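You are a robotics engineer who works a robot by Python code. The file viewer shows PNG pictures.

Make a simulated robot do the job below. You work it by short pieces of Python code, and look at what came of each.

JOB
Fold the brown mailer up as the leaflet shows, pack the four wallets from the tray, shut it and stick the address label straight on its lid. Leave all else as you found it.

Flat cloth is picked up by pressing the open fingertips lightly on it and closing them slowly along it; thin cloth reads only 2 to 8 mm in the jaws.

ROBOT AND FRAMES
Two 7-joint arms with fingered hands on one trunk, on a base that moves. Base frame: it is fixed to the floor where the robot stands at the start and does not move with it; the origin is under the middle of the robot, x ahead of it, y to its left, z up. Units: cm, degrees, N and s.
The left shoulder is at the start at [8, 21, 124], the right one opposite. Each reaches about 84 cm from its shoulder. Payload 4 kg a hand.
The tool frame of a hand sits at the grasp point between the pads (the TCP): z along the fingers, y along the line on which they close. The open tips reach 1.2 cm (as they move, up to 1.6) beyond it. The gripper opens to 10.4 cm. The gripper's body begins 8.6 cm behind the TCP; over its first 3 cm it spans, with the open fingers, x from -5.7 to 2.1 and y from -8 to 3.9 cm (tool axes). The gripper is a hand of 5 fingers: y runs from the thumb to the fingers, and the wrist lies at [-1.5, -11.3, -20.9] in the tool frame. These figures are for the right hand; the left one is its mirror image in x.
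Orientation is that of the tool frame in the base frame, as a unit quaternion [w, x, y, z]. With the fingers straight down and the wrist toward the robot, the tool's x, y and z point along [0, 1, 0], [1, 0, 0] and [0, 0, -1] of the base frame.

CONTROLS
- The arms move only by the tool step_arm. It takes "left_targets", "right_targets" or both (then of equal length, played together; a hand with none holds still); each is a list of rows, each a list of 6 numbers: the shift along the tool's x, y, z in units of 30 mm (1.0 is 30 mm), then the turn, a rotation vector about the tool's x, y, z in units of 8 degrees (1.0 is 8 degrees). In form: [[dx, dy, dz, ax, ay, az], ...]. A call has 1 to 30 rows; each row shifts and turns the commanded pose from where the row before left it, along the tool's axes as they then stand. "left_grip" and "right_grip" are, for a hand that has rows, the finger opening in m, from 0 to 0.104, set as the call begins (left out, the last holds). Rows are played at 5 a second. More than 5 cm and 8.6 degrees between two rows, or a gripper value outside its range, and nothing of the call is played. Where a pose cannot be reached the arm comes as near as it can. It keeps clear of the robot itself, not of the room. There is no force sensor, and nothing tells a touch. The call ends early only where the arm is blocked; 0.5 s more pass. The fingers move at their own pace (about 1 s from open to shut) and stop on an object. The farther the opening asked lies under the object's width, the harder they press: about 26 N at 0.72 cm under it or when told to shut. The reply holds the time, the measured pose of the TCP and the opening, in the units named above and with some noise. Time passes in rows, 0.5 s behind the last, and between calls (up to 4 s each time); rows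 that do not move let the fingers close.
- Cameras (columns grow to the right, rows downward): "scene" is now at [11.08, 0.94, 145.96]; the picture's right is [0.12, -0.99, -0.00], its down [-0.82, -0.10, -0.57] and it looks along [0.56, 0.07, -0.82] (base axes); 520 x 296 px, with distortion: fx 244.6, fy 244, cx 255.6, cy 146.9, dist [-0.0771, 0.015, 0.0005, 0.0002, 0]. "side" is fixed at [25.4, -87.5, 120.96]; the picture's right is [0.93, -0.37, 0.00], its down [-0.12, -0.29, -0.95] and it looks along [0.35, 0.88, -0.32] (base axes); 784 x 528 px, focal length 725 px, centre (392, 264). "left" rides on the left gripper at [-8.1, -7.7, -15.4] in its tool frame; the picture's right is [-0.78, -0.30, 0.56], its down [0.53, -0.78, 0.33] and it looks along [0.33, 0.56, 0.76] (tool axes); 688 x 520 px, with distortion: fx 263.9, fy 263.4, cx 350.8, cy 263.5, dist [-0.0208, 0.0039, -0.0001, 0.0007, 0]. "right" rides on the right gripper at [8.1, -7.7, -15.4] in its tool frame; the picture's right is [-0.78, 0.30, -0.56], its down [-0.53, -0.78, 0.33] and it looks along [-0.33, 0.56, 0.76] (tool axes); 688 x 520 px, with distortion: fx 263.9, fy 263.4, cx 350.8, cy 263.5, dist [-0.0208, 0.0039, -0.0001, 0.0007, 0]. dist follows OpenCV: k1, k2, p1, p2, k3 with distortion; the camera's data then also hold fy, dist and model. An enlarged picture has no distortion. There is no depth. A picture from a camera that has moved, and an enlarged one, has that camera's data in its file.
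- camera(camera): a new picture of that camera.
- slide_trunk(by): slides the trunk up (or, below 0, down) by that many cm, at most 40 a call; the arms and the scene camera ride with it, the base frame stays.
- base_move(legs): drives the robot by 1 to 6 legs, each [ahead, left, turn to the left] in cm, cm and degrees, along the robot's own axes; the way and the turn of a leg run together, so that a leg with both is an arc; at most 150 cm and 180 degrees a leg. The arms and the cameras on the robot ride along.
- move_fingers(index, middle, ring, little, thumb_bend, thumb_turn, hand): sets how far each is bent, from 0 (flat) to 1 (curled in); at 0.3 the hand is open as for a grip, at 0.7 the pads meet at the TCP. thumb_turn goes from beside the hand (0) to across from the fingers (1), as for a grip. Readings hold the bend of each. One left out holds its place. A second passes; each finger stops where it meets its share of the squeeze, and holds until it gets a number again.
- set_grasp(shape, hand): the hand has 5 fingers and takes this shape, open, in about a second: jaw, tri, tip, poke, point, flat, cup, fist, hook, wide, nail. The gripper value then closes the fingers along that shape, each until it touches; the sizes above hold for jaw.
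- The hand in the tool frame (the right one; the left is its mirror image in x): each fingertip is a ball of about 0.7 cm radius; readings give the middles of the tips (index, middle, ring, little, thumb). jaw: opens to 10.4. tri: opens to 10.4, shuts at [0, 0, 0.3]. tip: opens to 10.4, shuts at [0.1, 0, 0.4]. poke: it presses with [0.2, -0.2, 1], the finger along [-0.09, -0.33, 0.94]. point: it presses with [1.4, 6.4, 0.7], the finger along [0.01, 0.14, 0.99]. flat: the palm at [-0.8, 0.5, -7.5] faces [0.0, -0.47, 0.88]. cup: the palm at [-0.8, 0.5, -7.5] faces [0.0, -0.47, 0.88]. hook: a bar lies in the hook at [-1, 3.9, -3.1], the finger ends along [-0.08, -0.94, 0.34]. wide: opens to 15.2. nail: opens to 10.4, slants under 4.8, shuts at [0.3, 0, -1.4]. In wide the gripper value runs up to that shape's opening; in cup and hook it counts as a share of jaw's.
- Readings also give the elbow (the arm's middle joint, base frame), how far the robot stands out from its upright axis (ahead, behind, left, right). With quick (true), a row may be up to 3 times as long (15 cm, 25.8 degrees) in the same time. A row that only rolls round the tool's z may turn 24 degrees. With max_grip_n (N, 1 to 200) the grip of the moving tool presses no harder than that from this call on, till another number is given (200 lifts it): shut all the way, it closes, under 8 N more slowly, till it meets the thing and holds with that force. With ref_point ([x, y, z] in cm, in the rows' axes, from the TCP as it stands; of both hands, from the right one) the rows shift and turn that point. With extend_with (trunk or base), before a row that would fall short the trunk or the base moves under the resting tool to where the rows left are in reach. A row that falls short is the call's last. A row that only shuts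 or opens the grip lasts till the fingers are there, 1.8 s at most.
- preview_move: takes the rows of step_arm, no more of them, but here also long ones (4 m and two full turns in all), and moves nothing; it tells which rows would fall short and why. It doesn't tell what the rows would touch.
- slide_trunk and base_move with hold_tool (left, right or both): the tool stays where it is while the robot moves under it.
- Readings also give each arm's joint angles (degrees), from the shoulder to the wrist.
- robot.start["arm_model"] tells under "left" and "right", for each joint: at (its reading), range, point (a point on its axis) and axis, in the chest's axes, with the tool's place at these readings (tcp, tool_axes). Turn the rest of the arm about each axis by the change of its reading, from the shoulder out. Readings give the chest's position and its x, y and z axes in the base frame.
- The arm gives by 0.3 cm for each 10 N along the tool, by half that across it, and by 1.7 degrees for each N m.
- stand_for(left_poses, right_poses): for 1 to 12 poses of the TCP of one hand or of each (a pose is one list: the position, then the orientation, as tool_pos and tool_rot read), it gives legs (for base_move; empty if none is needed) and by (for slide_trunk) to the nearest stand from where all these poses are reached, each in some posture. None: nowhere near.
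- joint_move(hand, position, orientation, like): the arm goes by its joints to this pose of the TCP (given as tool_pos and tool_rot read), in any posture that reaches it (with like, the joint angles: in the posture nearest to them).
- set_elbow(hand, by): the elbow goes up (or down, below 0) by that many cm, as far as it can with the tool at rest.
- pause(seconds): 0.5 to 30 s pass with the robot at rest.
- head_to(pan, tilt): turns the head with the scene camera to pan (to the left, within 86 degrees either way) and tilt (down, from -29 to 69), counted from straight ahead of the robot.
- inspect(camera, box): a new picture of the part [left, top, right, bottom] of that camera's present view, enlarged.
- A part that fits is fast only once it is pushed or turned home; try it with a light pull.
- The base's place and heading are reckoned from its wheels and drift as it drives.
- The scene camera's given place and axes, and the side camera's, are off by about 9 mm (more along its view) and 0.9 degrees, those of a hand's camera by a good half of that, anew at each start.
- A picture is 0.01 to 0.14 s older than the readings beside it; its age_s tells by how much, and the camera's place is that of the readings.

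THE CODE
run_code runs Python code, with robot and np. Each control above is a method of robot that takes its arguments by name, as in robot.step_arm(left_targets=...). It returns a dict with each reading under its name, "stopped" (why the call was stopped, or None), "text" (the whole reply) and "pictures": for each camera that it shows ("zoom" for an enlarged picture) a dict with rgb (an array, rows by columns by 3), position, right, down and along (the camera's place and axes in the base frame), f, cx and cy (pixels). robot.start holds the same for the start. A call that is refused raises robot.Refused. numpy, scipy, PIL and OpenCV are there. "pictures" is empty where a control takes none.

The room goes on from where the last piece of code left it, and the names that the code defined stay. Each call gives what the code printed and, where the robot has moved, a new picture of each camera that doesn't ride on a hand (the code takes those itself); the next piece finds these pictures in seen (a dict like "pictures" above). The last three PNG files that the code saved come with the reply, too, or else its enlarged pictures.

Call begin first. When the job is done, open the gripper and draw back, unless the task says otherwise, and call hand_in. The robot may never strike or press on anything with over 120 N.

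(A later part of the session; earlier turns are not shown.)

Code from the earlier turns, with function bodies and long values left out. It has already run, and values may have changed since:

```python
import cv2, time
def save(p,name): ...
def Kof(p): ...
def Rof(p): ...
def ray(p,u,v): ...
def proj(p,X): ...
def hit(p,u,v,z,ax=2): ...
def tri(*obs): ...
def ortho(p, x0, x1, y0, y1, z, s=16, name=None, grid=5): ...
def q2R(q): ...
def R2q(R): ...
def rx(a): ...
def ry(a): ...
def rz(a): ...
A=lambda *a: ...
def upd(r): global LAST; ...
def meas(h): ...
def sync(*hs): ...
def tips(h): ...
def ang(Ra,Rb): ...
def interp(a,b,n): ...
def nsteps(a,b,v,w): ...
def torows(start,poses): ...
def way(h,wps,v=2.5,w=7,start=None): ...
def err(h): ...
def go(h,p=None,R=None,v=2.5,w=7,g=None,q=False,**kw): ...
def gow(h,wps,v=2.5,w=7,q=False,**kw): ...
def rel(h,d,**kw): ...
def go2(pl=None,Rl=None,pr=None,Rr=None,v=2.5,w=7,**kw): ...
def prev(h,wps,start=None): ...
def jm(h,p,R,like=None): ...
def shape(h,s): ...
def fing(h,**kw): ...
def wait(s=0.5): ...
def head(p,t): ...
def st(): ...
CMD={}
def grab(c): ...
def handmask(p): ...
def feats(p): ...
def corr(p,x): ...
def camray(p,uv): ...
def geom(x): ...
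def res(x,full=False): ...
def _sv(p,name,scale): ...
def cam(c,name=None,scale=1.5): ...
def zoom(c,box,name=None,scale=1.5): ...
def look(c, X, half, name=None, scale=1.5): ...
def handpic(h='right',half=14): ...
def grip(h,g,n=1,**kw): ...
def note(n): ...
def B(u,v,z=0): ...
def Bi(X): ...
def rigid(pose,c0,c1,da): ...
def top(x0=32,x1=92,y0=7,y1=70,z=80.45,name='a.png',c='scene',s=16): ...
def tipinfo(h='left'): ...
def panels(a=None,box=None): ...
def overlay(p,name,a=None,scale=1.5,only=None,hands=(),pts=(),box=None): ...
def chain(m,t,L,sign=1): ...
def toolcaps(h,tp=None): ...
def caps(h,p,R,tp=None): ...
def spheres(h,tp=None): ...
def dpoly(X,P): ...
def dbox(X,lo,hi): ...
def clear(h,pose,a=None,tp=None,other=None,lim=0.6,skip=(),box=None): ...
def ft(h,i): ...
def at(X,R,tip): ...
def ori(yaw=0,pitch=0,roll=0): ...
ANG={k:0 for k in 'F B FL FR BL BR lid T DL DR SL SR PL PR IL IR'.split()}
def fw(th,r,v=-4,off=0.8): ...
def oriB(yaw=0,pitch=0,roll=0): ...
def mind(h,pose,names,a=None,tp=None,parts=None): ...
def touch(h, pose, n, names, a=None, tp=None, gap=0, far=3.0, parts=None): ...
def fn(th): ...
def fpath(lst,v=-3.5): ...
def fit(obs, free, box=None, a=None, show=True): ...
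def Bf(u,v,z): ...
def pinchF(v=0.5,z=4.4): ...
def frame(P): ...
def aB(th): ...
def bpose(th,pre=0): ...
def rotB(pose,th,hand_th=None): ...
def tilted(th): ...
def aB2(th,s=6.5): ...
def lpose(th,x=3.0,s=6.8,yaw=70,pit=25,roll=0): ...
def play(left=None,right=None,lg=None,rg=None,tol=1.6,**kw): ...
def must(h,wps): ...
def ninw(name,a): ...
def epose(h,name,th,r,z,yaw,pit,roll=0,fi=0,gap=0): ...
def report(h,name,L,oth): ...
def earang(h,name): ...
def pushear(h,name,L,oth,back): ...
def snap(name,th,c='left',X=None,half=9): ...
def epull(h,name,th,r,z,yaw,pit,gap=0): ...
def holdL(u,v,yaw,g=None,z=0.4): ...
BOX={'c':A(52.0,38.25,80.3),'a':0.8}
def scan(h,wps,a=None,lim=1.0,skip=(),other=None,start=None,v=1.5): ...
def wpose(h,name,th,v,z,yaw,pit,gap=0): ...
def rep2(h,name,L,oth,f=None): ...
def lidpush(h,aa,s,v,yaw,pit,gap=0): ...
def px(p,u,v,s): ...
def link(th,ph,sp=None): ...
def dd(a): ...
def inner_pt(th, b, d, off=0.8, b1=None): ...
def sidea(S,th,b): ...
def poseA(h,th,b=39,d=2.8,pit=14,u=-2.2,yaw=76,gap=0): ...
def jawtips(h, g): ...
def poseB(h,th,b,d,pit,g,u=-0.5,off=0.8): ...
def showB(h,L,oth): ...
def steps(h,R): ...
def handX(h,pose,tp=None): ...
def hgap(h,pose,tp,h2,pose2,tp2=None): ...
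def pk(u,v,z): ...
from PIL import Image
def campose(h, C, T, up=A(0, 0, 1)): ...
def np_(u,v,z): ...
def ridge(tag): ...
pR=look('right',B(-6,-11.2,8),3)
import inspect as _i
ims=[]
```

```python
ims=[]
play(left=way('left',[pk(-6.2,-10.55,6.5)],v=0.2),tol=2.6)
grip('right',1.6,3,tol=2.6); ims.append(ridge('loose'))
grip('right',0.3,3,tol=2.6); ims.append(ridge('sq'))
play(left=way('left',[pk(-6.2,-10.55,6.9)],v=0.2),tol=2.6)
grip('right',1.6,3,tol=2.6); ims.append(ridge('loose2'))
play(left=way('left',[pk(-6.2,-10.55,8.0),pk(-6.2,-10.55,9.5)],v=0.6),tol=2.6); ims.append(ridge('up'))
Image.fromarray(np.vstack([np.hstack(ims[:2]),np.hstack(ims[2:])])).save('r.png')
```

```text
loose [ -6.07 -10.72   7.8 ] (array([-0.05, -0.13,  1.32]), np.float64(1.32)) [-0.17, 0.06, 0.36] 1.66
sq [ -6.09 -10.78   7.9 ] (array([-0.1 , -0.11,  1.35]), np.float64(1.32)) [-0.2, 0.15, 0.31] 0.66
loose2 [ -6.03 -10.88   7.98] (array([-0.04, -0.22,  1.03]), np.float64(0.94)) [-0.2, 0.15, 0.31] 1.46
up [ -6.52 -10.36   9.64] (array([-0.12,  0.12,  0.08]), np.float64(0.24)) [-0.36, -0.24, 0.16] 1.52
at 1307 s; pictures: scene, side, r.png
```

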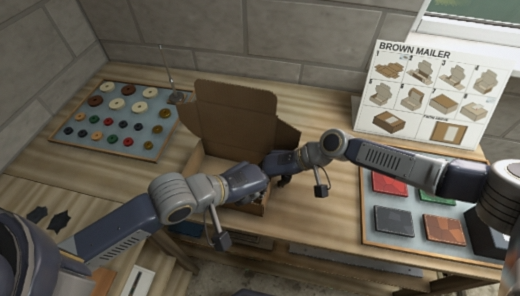

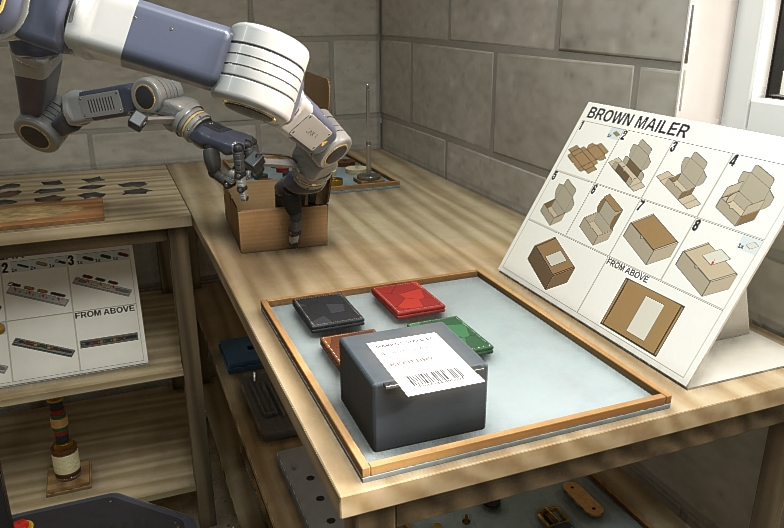

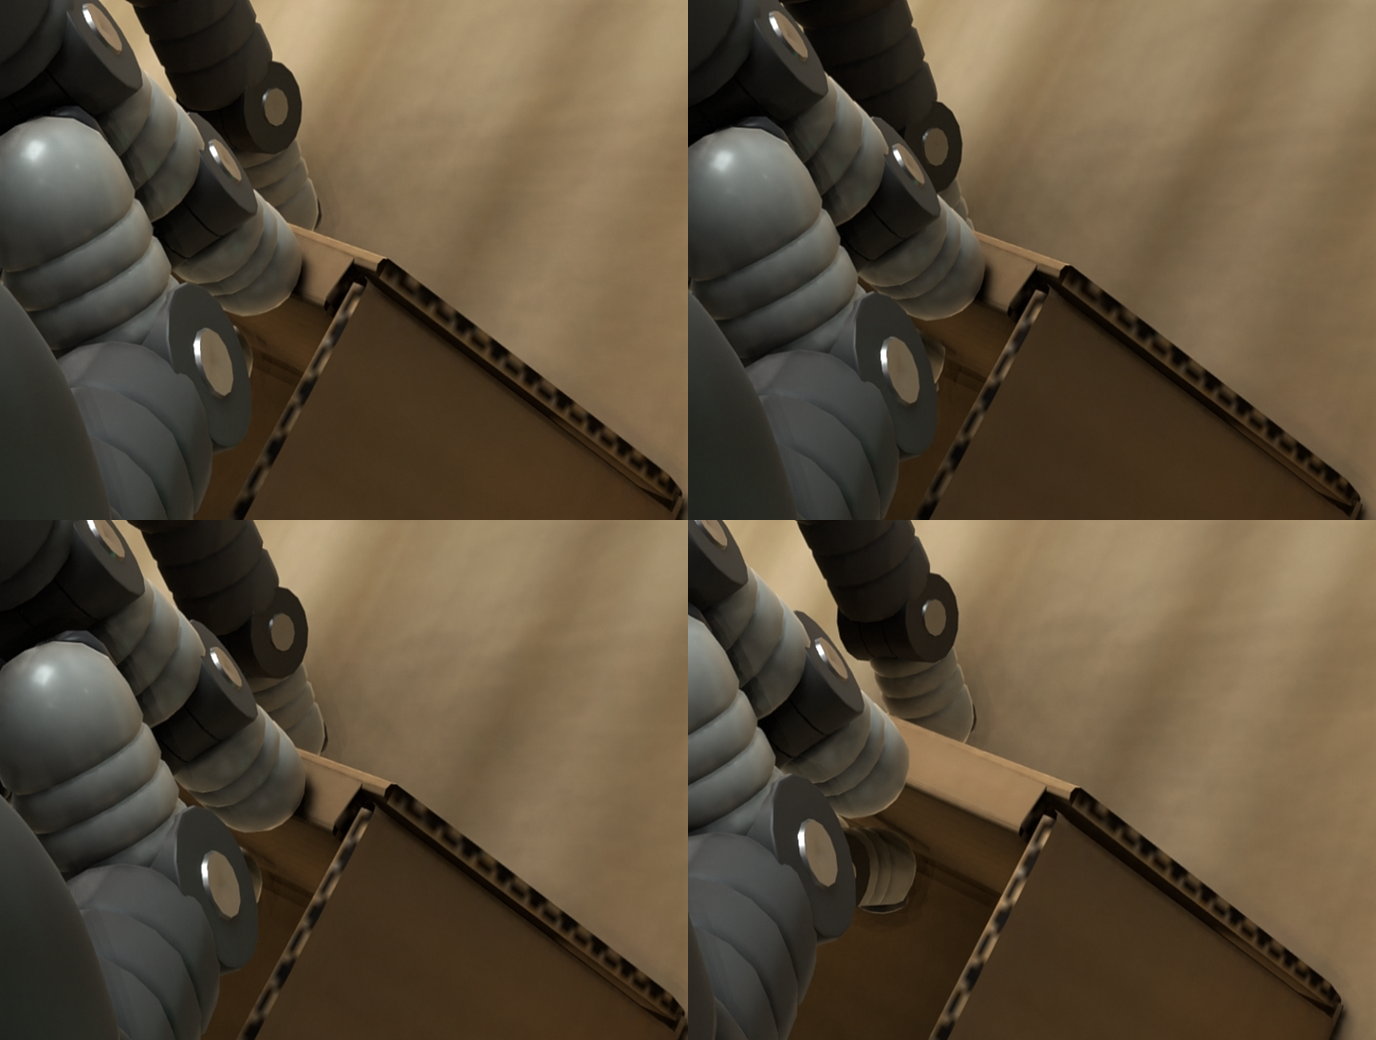

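```python
ANG.update(PR=87,IR=94)
print(ANG)
w=[pk(-6.2,-9,13),(B(-3,0,14),oriB(-65,8)),(B(-1,4,12),oriB(-84,0))]
print(prev('left',w) if 'prev' in globals() else '')
scan('left',w,None,1.0,(), 'right') if False else None
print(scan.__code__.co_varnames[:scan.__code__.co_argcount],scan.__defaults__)
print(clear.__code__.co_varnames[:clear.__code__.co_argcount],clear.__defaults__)
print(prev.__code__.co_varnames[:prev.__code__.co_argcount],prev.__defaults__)
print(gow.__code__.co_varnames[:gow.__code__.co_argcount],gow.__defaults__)
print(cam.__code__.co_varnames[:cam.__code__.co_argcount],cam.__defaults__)
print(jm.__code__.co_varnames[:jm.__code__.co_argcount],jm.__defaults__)
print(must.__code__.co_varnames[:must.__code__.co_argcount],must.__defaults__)
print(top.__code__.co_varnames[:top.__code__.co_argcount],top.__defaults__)
```

```text
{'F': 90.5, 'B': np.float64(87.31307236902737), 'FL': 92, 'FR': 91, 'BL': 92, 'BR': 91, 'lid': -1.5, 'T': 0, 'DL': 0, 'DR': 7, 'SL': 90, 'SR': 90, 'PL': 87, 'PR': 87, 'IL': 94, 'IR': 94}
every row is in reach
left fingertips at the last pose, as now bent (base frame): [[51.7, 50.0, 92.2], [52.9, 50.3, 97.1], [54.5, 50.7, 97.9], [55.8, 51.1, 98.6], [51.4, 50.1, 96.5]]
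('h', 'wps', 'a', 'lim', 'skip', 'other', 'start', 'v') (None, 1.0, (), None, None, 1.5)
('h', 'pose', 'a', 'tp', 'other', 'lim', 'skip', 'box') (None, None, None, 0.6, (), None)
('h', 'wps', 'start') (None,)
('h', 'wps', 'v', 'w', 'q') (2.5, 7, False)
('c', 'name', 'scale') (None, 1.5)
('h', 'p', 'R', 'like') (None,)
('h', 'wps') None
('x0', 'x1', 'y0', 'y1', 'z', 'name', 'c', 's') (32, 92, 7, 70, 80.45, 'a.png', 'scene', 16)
at 1307 s; pictures: scene, side
```

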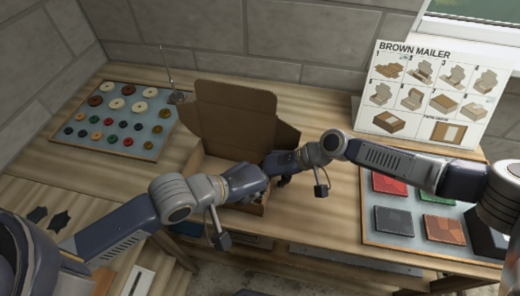

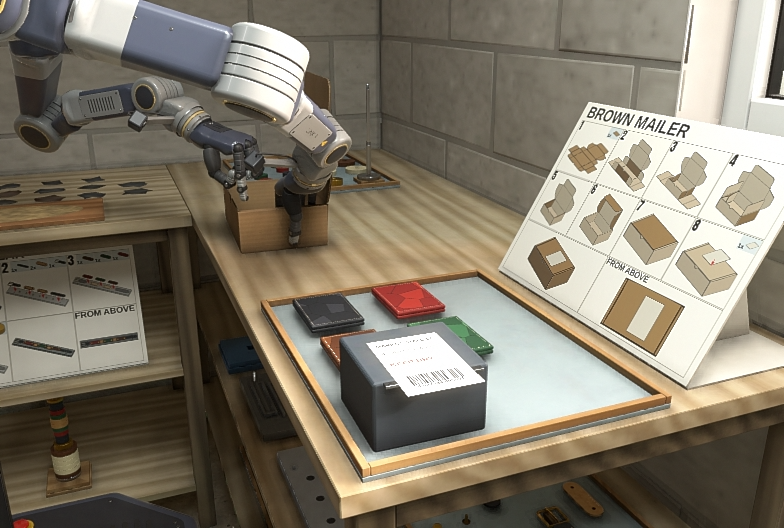

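```python
w=[pk(-6.2,-9,13),(B(-3,0,14),oriB(-65,8)),(B(-1,4,12),oriB(-87,0))]
scan('left',w,None,1.5,(),'right')
gow('left',w)
print(LAST['left_elbow'])
p1=cam('left'); overlay(p1,'a.png',scale=2)
```

```text
Traceback (most recent call last):
  File "code179", line 2, in <module>
    scan('left',w,None,1.5,(),'right')
    ~~~~^^^^^^^^^^^^^^^^^^^^^^^^^^^^^^
  File "code97", line 5, in scan
    c=clear(h,w,a,lim=lim,skip=skip,other=other)
ValueError: could not convert string to float: 'g'
at 1307 s; pictures: none, as the robot has not moved
```

```python
scan('left',w,None,1.5)
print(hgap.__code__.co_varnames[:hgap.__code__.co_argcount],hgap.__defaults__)
try:
    print([hgap('left',x,None,'right',CMD['right'],None) for x in w])
except Exception as e: print(e)
gow('left',w)
print(LAST['left_elbow'])
p1=cam('left'); overlay(p1,'a.png',scale=2)
```

```text
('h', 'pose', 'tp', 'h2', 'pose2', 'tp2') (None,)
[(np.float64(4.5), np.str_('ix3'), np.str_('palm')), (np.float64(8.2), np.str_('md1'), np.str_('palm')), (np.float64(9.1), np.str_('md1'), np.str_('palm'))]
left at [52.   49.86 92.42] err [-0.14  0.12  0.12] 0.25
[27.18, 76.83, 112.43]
at 1310 s; pictures: scene, side, a.png
```

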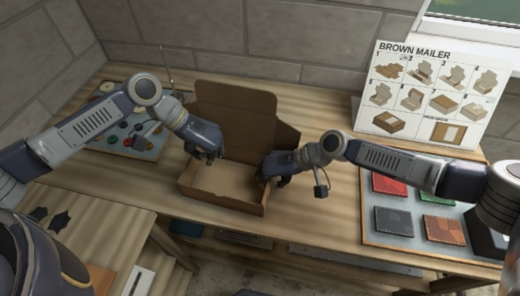

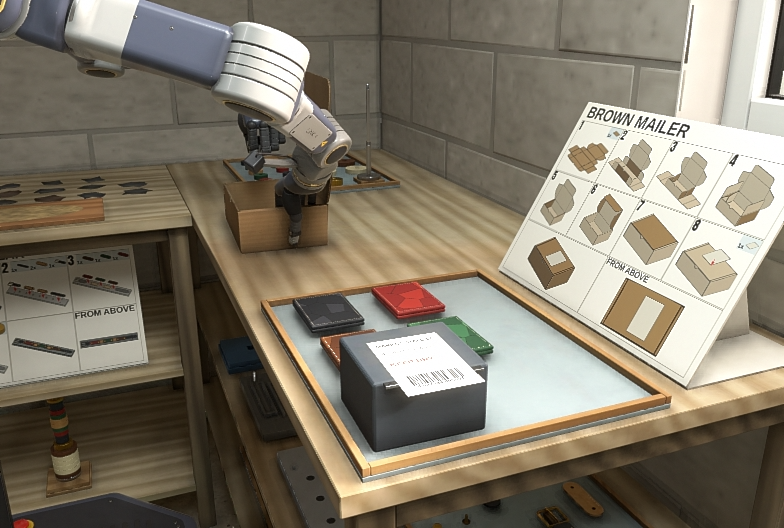

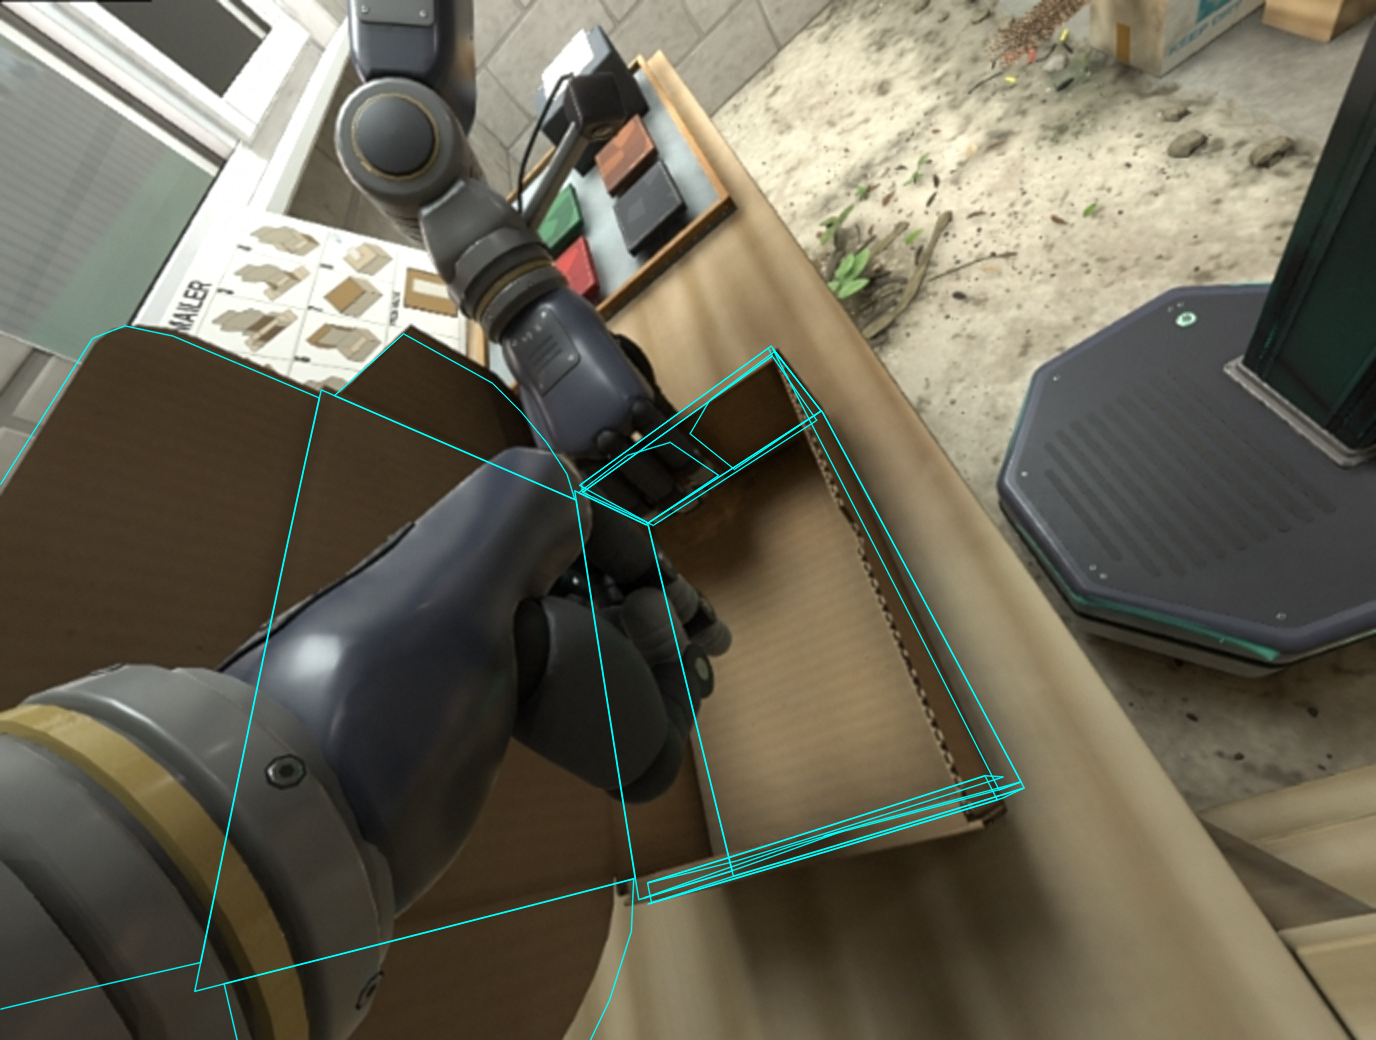

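```python
bx,aa=fit([(p1,'SL',2,980,826,2),(p1,'SR',1,776,350,2),(p1,'SL',1,627,905,2)],['x','y','a'])
pn=panels(ANG,BOX); print(np.array([Bi(x) for x in pn['SL']]))
```

```text
fit {'c': array([53.59, 45.94, 80.3 ]), 'a': np.float64(-3.258531934540273)} {} res [0.03 0.05 0.08]
[[ 7.6  11.8   0.08]
 [ 7.6  11.8   7.33]
 [-7.6  11.8   7.33]
 [-7.6  11.8   0.08]]
at 1310 s; pictures: none, as the robot has not moved
```

```python
BOX.update(bx)
w=[(B(0.3,3.3,8),oriB(-84)),(B(0.8,3.3,4),oriB(-84))]
scan('left',w,None,1.5)
gow('left',w,1.5)
a=look('left',B(-2,-11,1),7); Image.fromarray(cv2.convertScaleAbs(a['rgb'],alpha=2.2)).resize((1376,1040)).save('a.png')
```

```text
near ([0.6, 3.3, 5.3], 'palm/lid:1.4')
  near ([0.8, 3.3, 4.0], 'palm/lid:1.1')
left at [54.51 49.32 84.35] err [-0.07  0.13  0.05] 0.17
at 1312 s; pictures: scene, side, a.png
```

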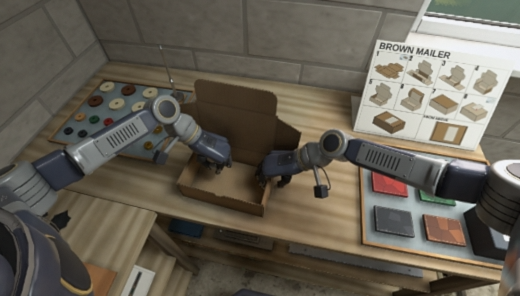

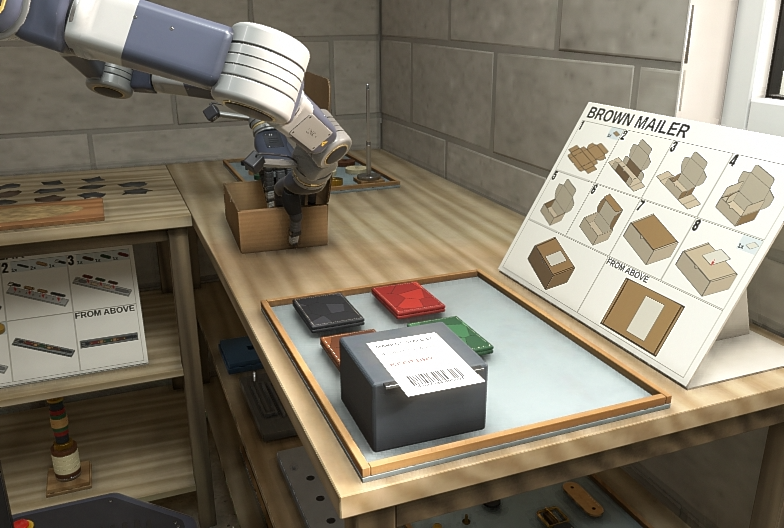

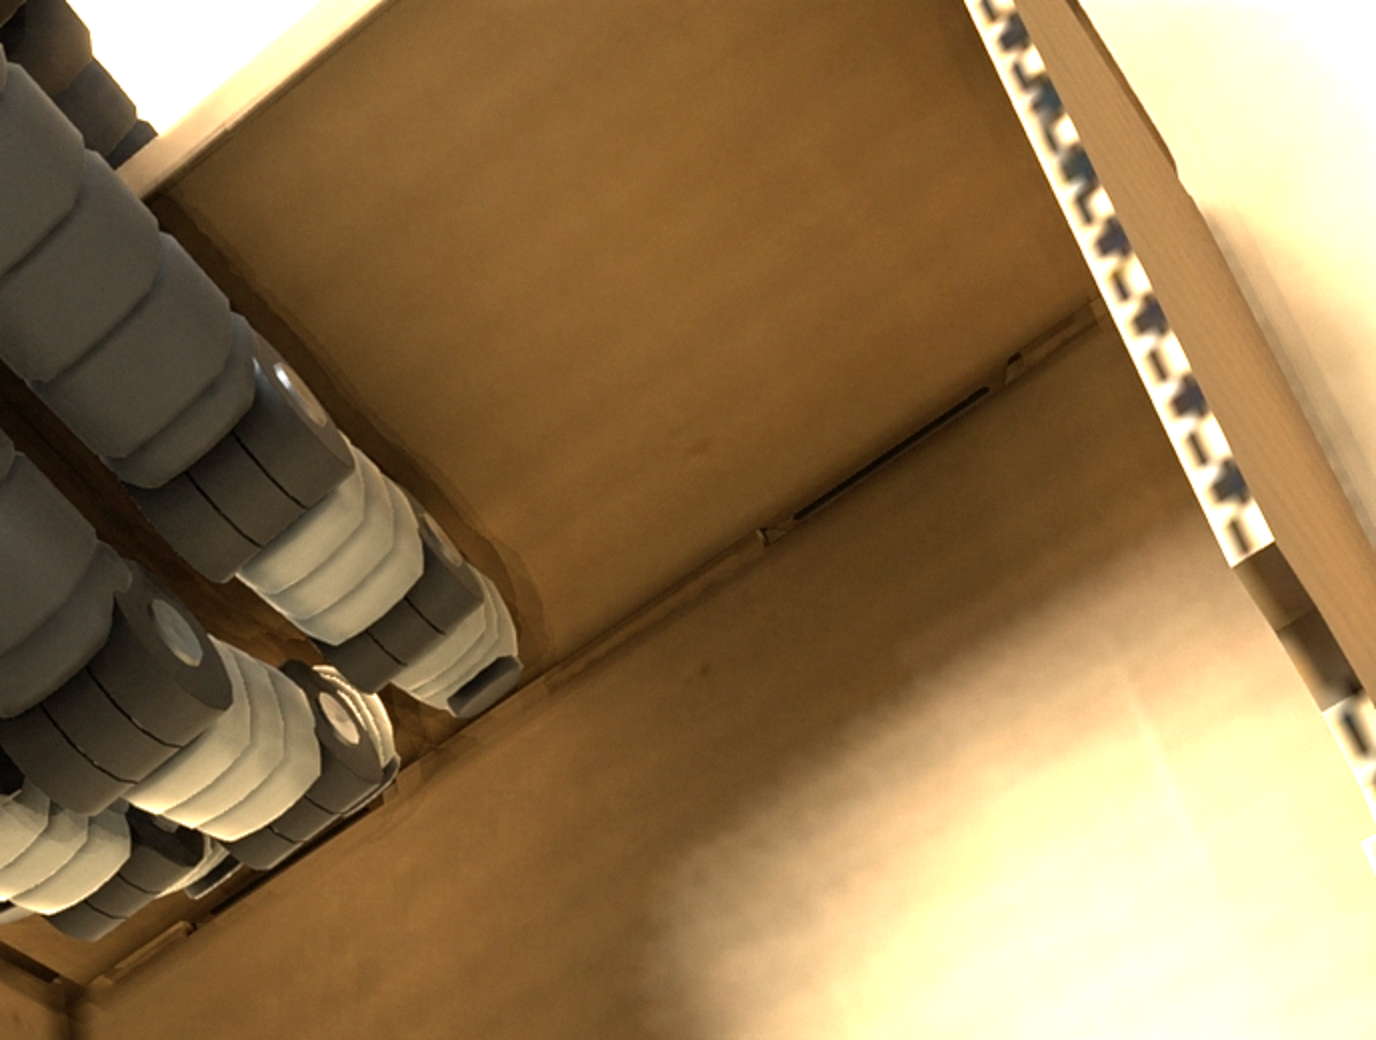

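```python
grip('right',3.2,5)
a=look('left',B(-2,-11,1),7); Image.fromarray(cv2.convertScaleAbs(a['rgb'],alpha=2.2)).resize((1376,1040)).save('a.png')
print(LAST['right_grip_width'])
```

```text
3.07
at 1314 s; pictures: scene, side, a.png
```

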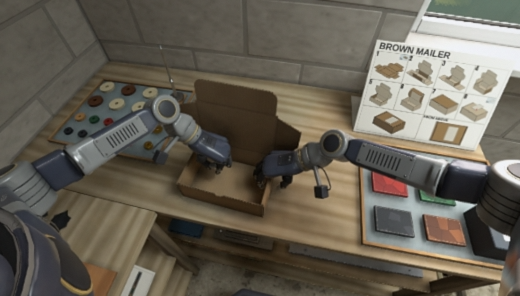

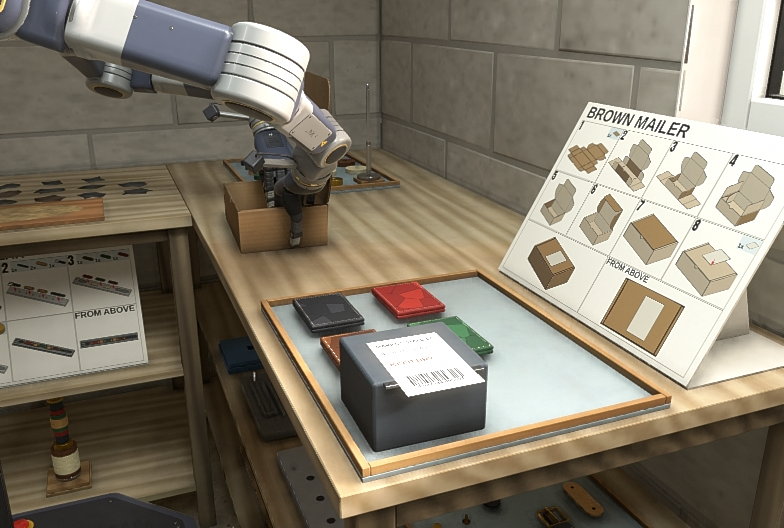

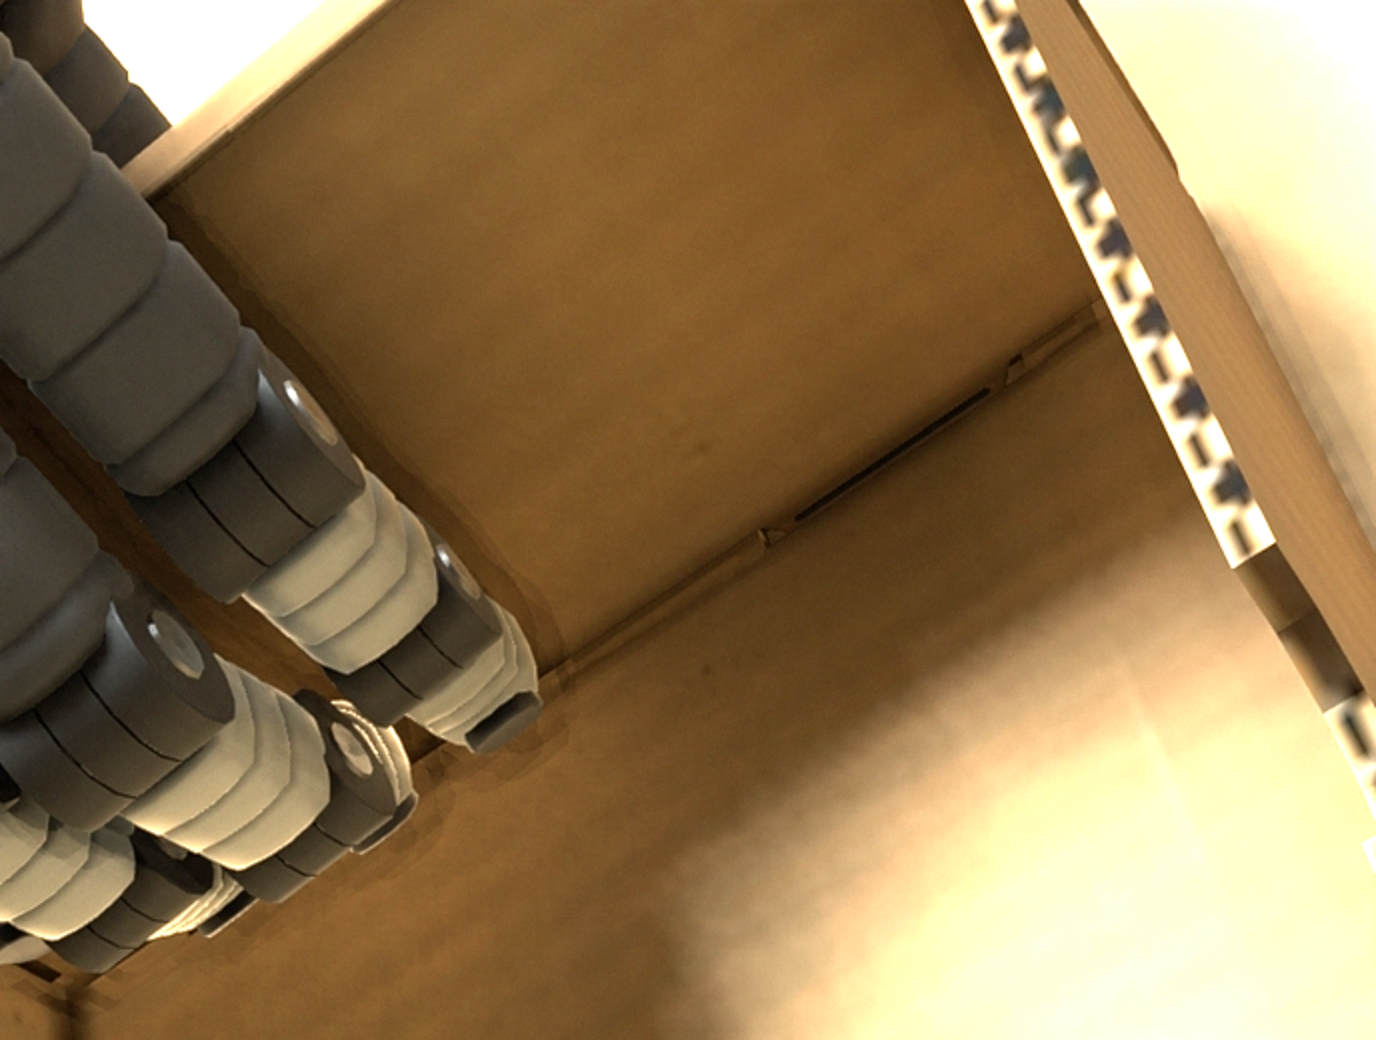

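```python
print(Bi(CMD['right'][0]), LAST['right_tool_pos'] if 'right_tool_pos' in LAST else LAST.keys())
gow('left',[(B(0.3,3.3,8),oriB(-84)),(B(-1,4,13),oriB(-84)),(B(-6,10,20),oriB(-60))])
p,R=CMD['right']
wr=[(p+[-0.3,0,4],R),(p+[-1,0,9],R),(p+[-2,-2,14],R)]
scan('right',wr,None,0.5); prev('right',wr)
```

```text
[  1.16 -11.98   2.2 ] [54.21, 34.03, 82.57]
left at [ 48.05  56.22 100.47] err [-0.12 -0.04  0.17] 0.33
  near ([0.9, -12.0, 6.2], 'ix3/IR:0.5')
  near ([0.7, -12.0, 7.5], 'ix3/IR:0.5 ix3/PR:0.5')
at 1317 s; pictures: scene, side
```

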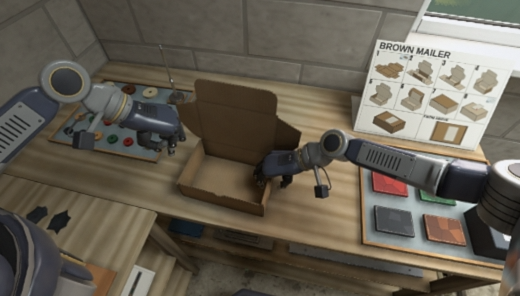

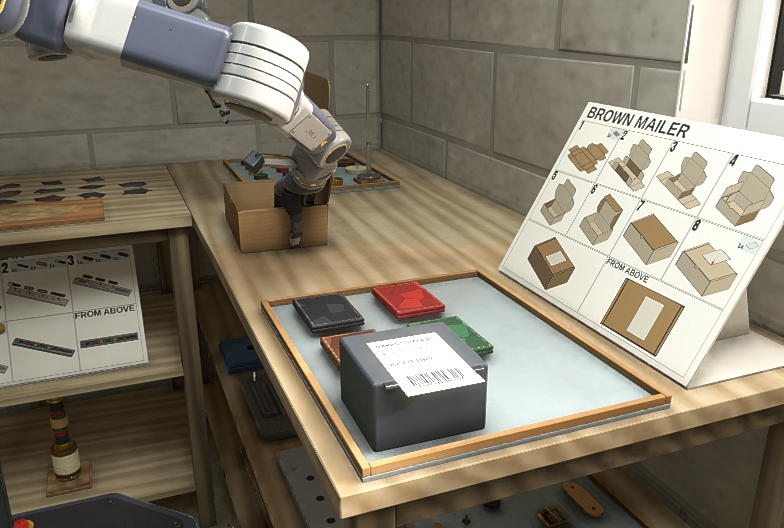

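```python
p,R=CMD['right']
R2=ori(96.85,8)
print(R.round(3),R2.round(3))
w=[(p+[0,-5,0],R),(p+[0,-15.5,0],R2)]
prev('right',w)
grip('right',0.5,6)
print(LAST['right_grip_width'])
gow('right',w,v=0.8,w=2)
grip('right',3.4,5)
```

```text
[[-1.   -0.07 -0.01]
 [-0.07  0.99  0.14]
 [ 0.    0.14 -0.99]] [[-0.99 -0.12 -0.02]
 [-0.12  0.98  0.14]
 [ 0.    0.14 -0.99]]
0.68
right at [54.19 18.32 82.46] err [ 0.12 -0.09 -0.04] 0.48
at 1326 s; pictures: scene, side
```

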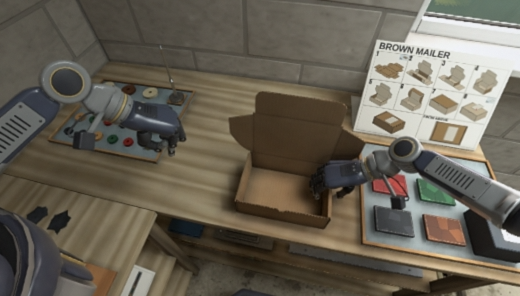

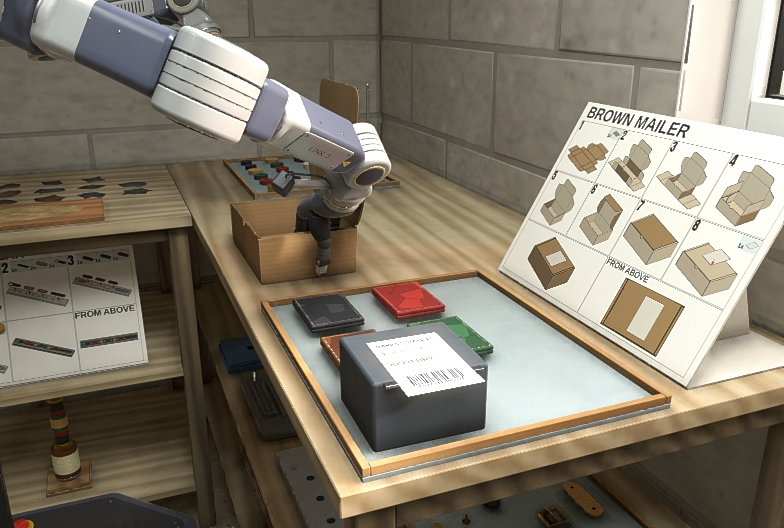

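```python
BOX['c']=np.array([52.95,30.4,80.3]); BOX['a']=0.0
p,R=CMD['right']
wr=[(p+[-0.3,0.3,4],R),(p+[-1,0.3,9],R),(p+[-3,-2,14],R),(np.array([50,6,100.]),ori(60,0))]
scan('right',wr,None,0.5); must('right',wr)
gow('right',wr,v=1.5)
p2=cam('scene'); overlay(p2,'a.png',scale=2.6)
zoom('side',[490,90,784,390],'b.png',1.6)
```

```text
right at [ 50.04   5.87 100.07] err [ 0.04 -0.13  0.07] 0.16
at 1331 s; pictures: scene, side, a.png, b.png
```

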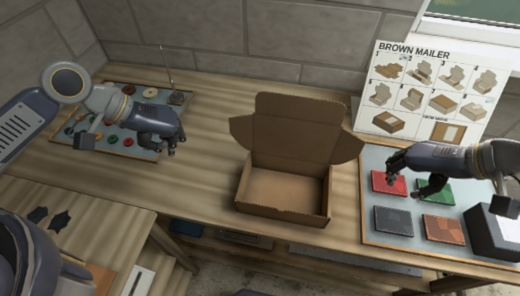

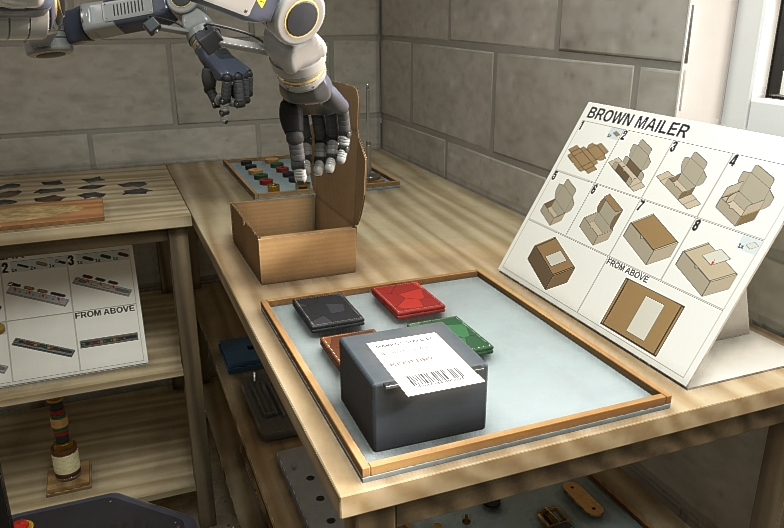

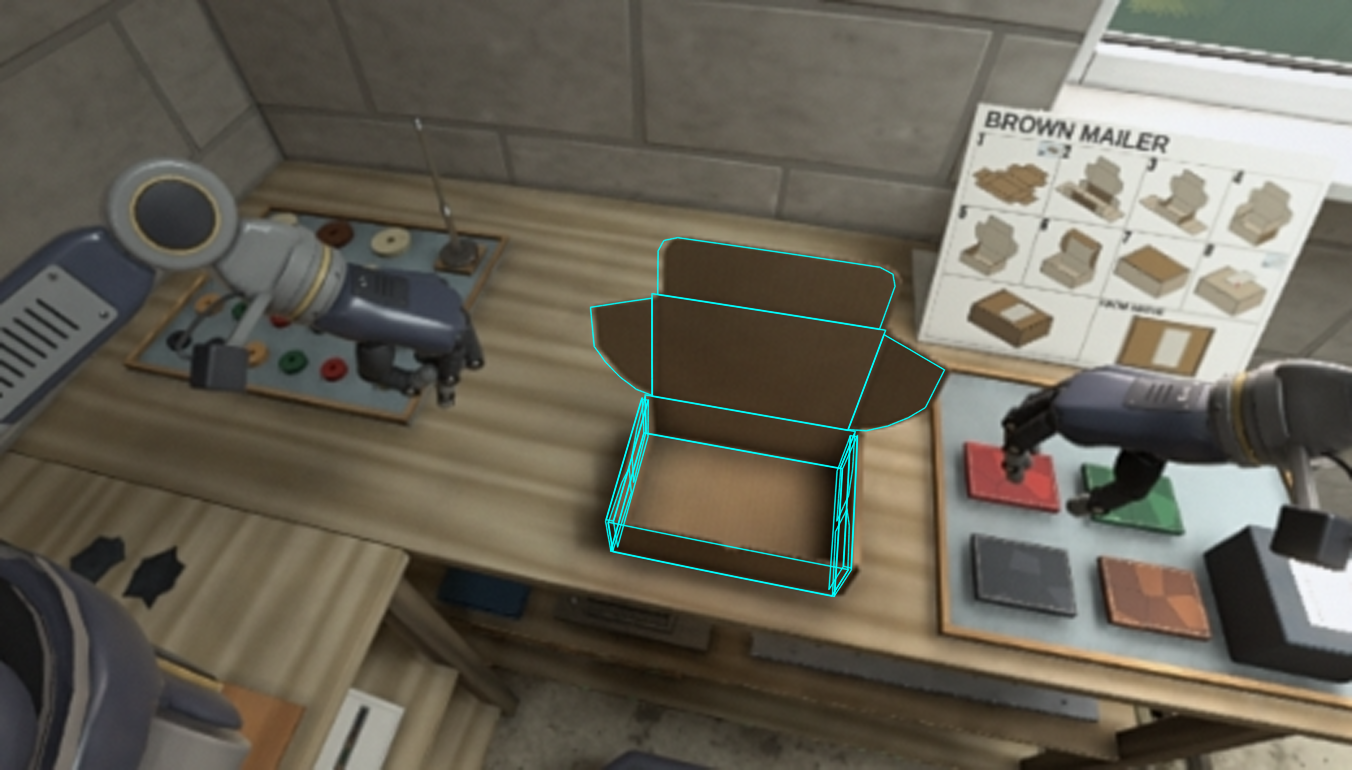

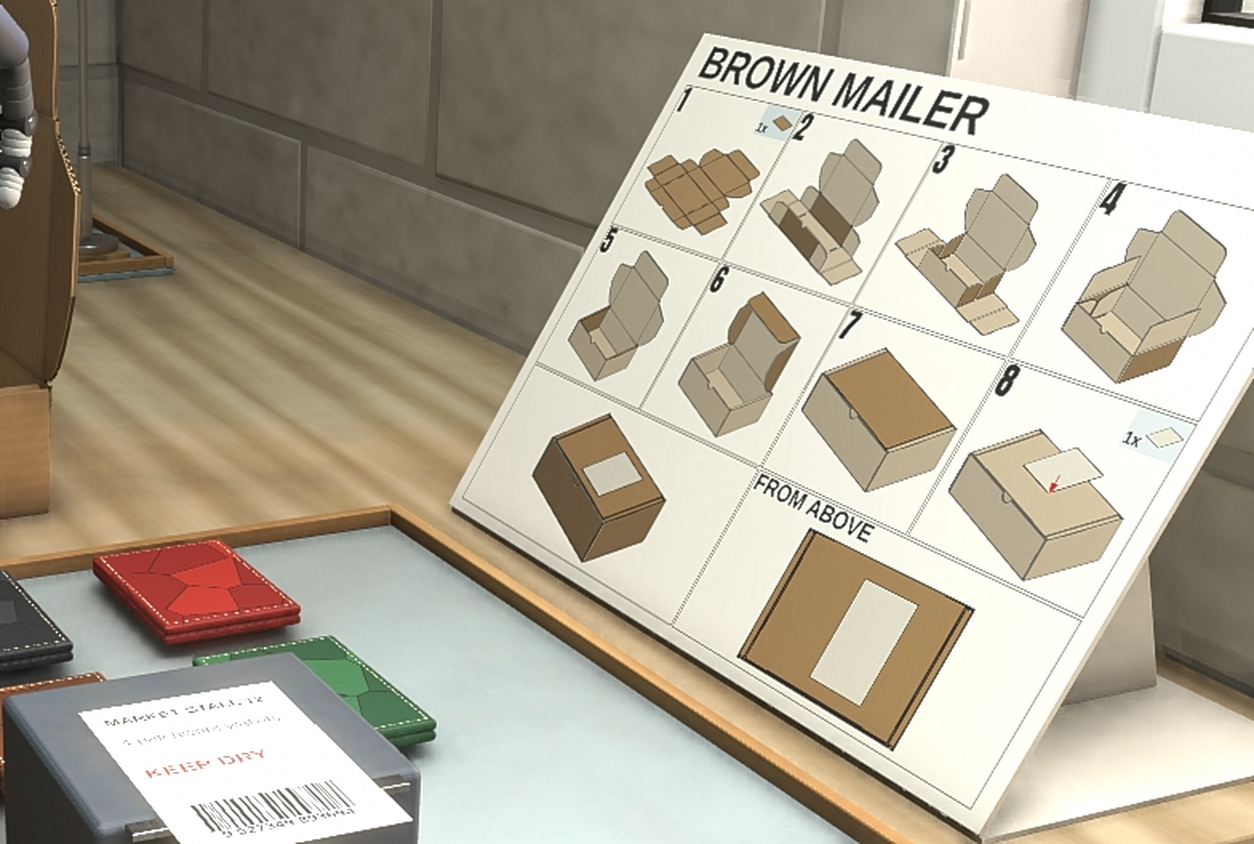

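```python
w=[(np.array([50,-6,98.]),ori(20,0))]
must('right',w); gow('right',w)
pa=cam('right','a.png',2)
w=[(np.array([58,-8,98.]),ori(60,0))]
must('right',w); gow('right',w)
pb=cam('right','b.png',2)
```

```text
right at [50.04 -6.1  97.95] err [ 0.04 -0.1  -0.05] 0.33
right at [57.98 -7.84 98.05] err [-0.02  0.16  0.05] 0.46
at 1335 s; pictures: scene, side, a.png, b.png
```

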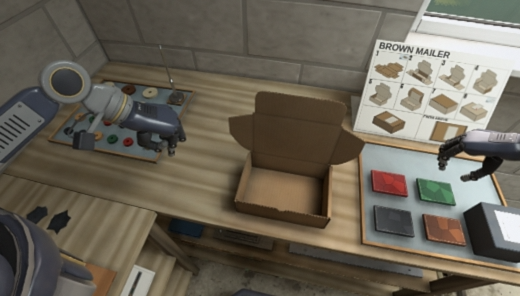

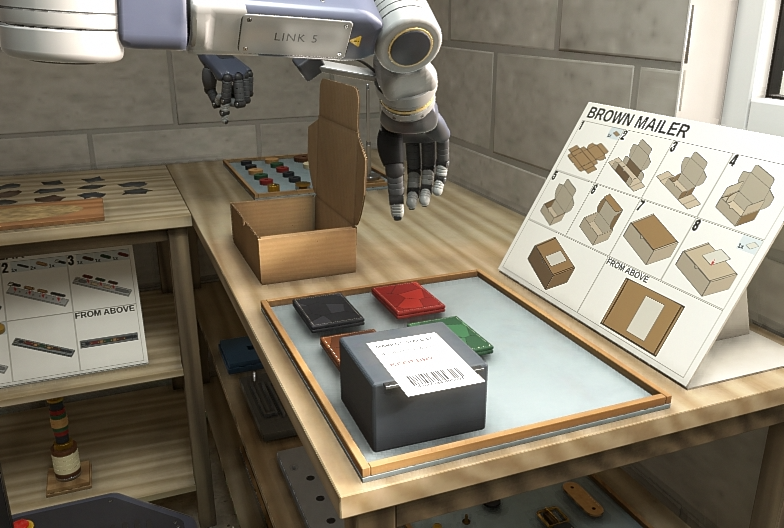

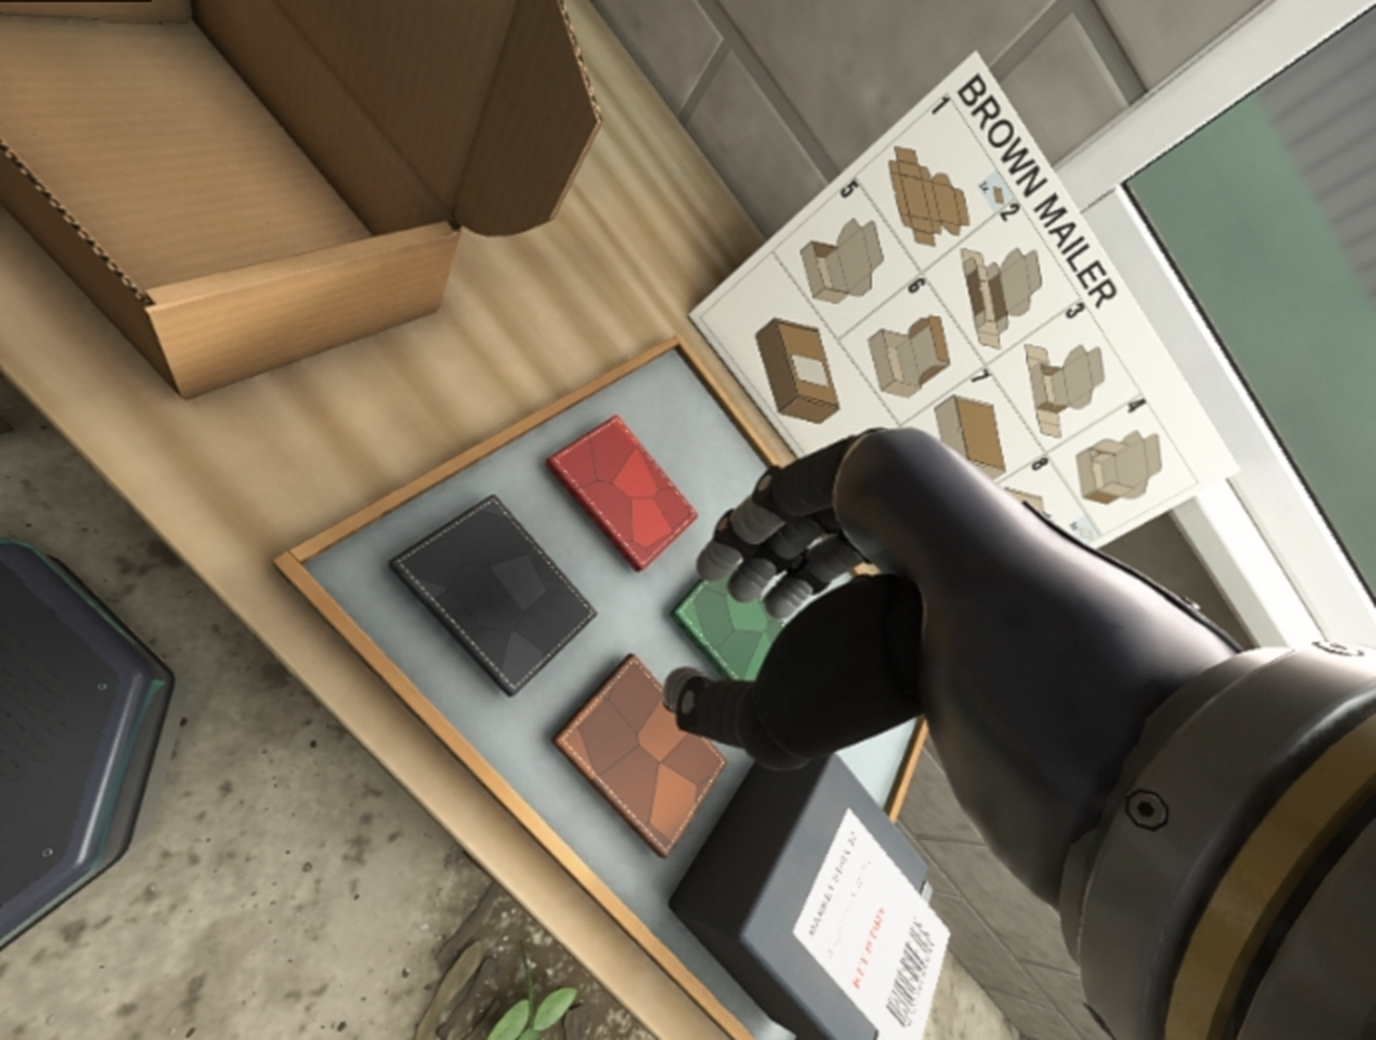

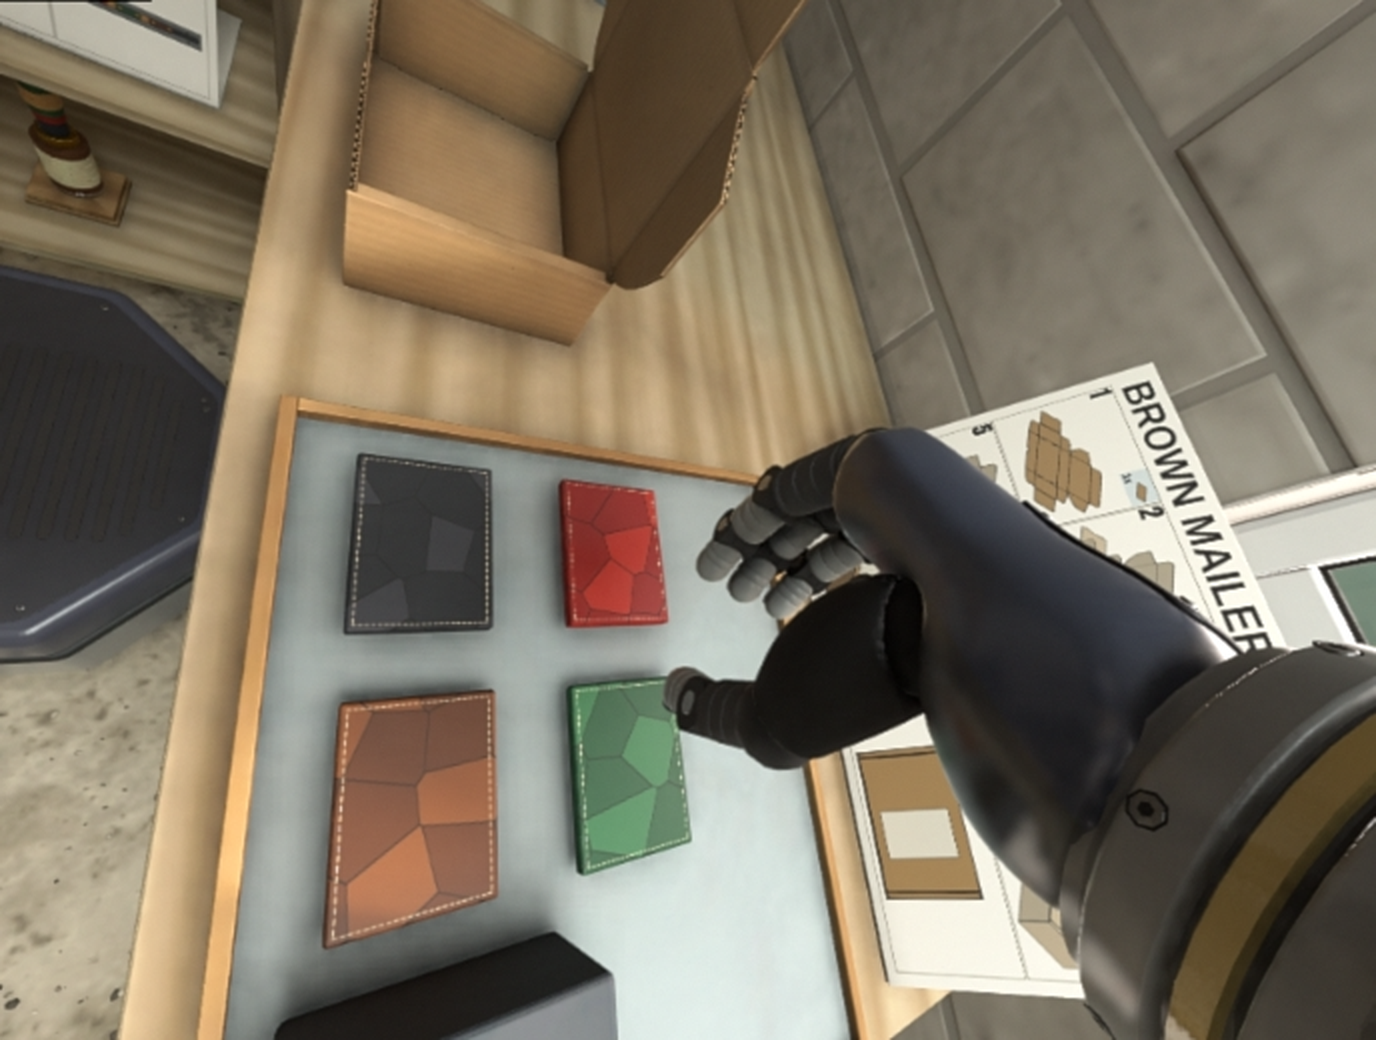

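```python
W={'black':[((391,562),(359,454)),((494,495),(492,467)),((597,614),(493,629)),((511,695),(345,633))],
'red':[((550,459),(563,479)),((617,415),(654,488)),((697,513),(668,623)),((641,568),(569,627))],
'brown':[((553,739),(340,703)),((633,653),(495,690)),((727,760),(497,897)),((664,857),(324,947))],
'green':[((674,612),(571,686))],
'box':[((148,307),(348,190)),((460,230),(613,284)),((186,396),(345,284))],
'blk':[((670,905),(276,1030))]}
for k,v in W.items():
    print(k)
    for a,b in v: print('  ',tri(px(pa,*a,2),px(pb,*b,2)))
```

```text
black
   (array([47.16,  4.87, 82.2 ]), [0.03, 0.03])
   (array([54.15,  4.88, 82.58]), [0.14, 0.14])
   (array([54.44, -5.07, 81.71]), [0.03, 0.03])
   (array([47.21, -5.  , 81.58]), [0.0, 0.0])
red
   (array([58.93,  4.86, 82.37]), [0.05, 0.05])
   (array([65.82,  4.91, 82.64]), [0.12, 0.12])
   (array([66.69, -4.93, 81.39]), [0.07, 0.07])
   (array([59.25, -4.99, 81.53]), [0.1, 0.1])
brown
   (array([47.19, -8.48, 81.96]), [0.02, 0.02])
   (array([54.42, -8.55, 82.01]), [0.05, 0.05])
   (array([ 54.43, -18.62,  81.93]), [0.01, 0.01])
   (array([ 47.24, -18.56,  81.86]), [0.0, 0.0])
green
   (array([58.8 , -8.75, 82.09]), [0.07, 0.07])
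box
   (array([45.49, 18.13, 87.55]), [0.01, 0.01])
   (array([61.49, 18.5 , 87.24]), [0.07, 0.07])
   (array([45.65, 18.32, 79.89]), [0.04, 0.04])
blk
   (array([ 45.82, -21.25,  80.85]), [0.05, 0.05])
at 1335 s; pictures: none, as the robot has not moved
```

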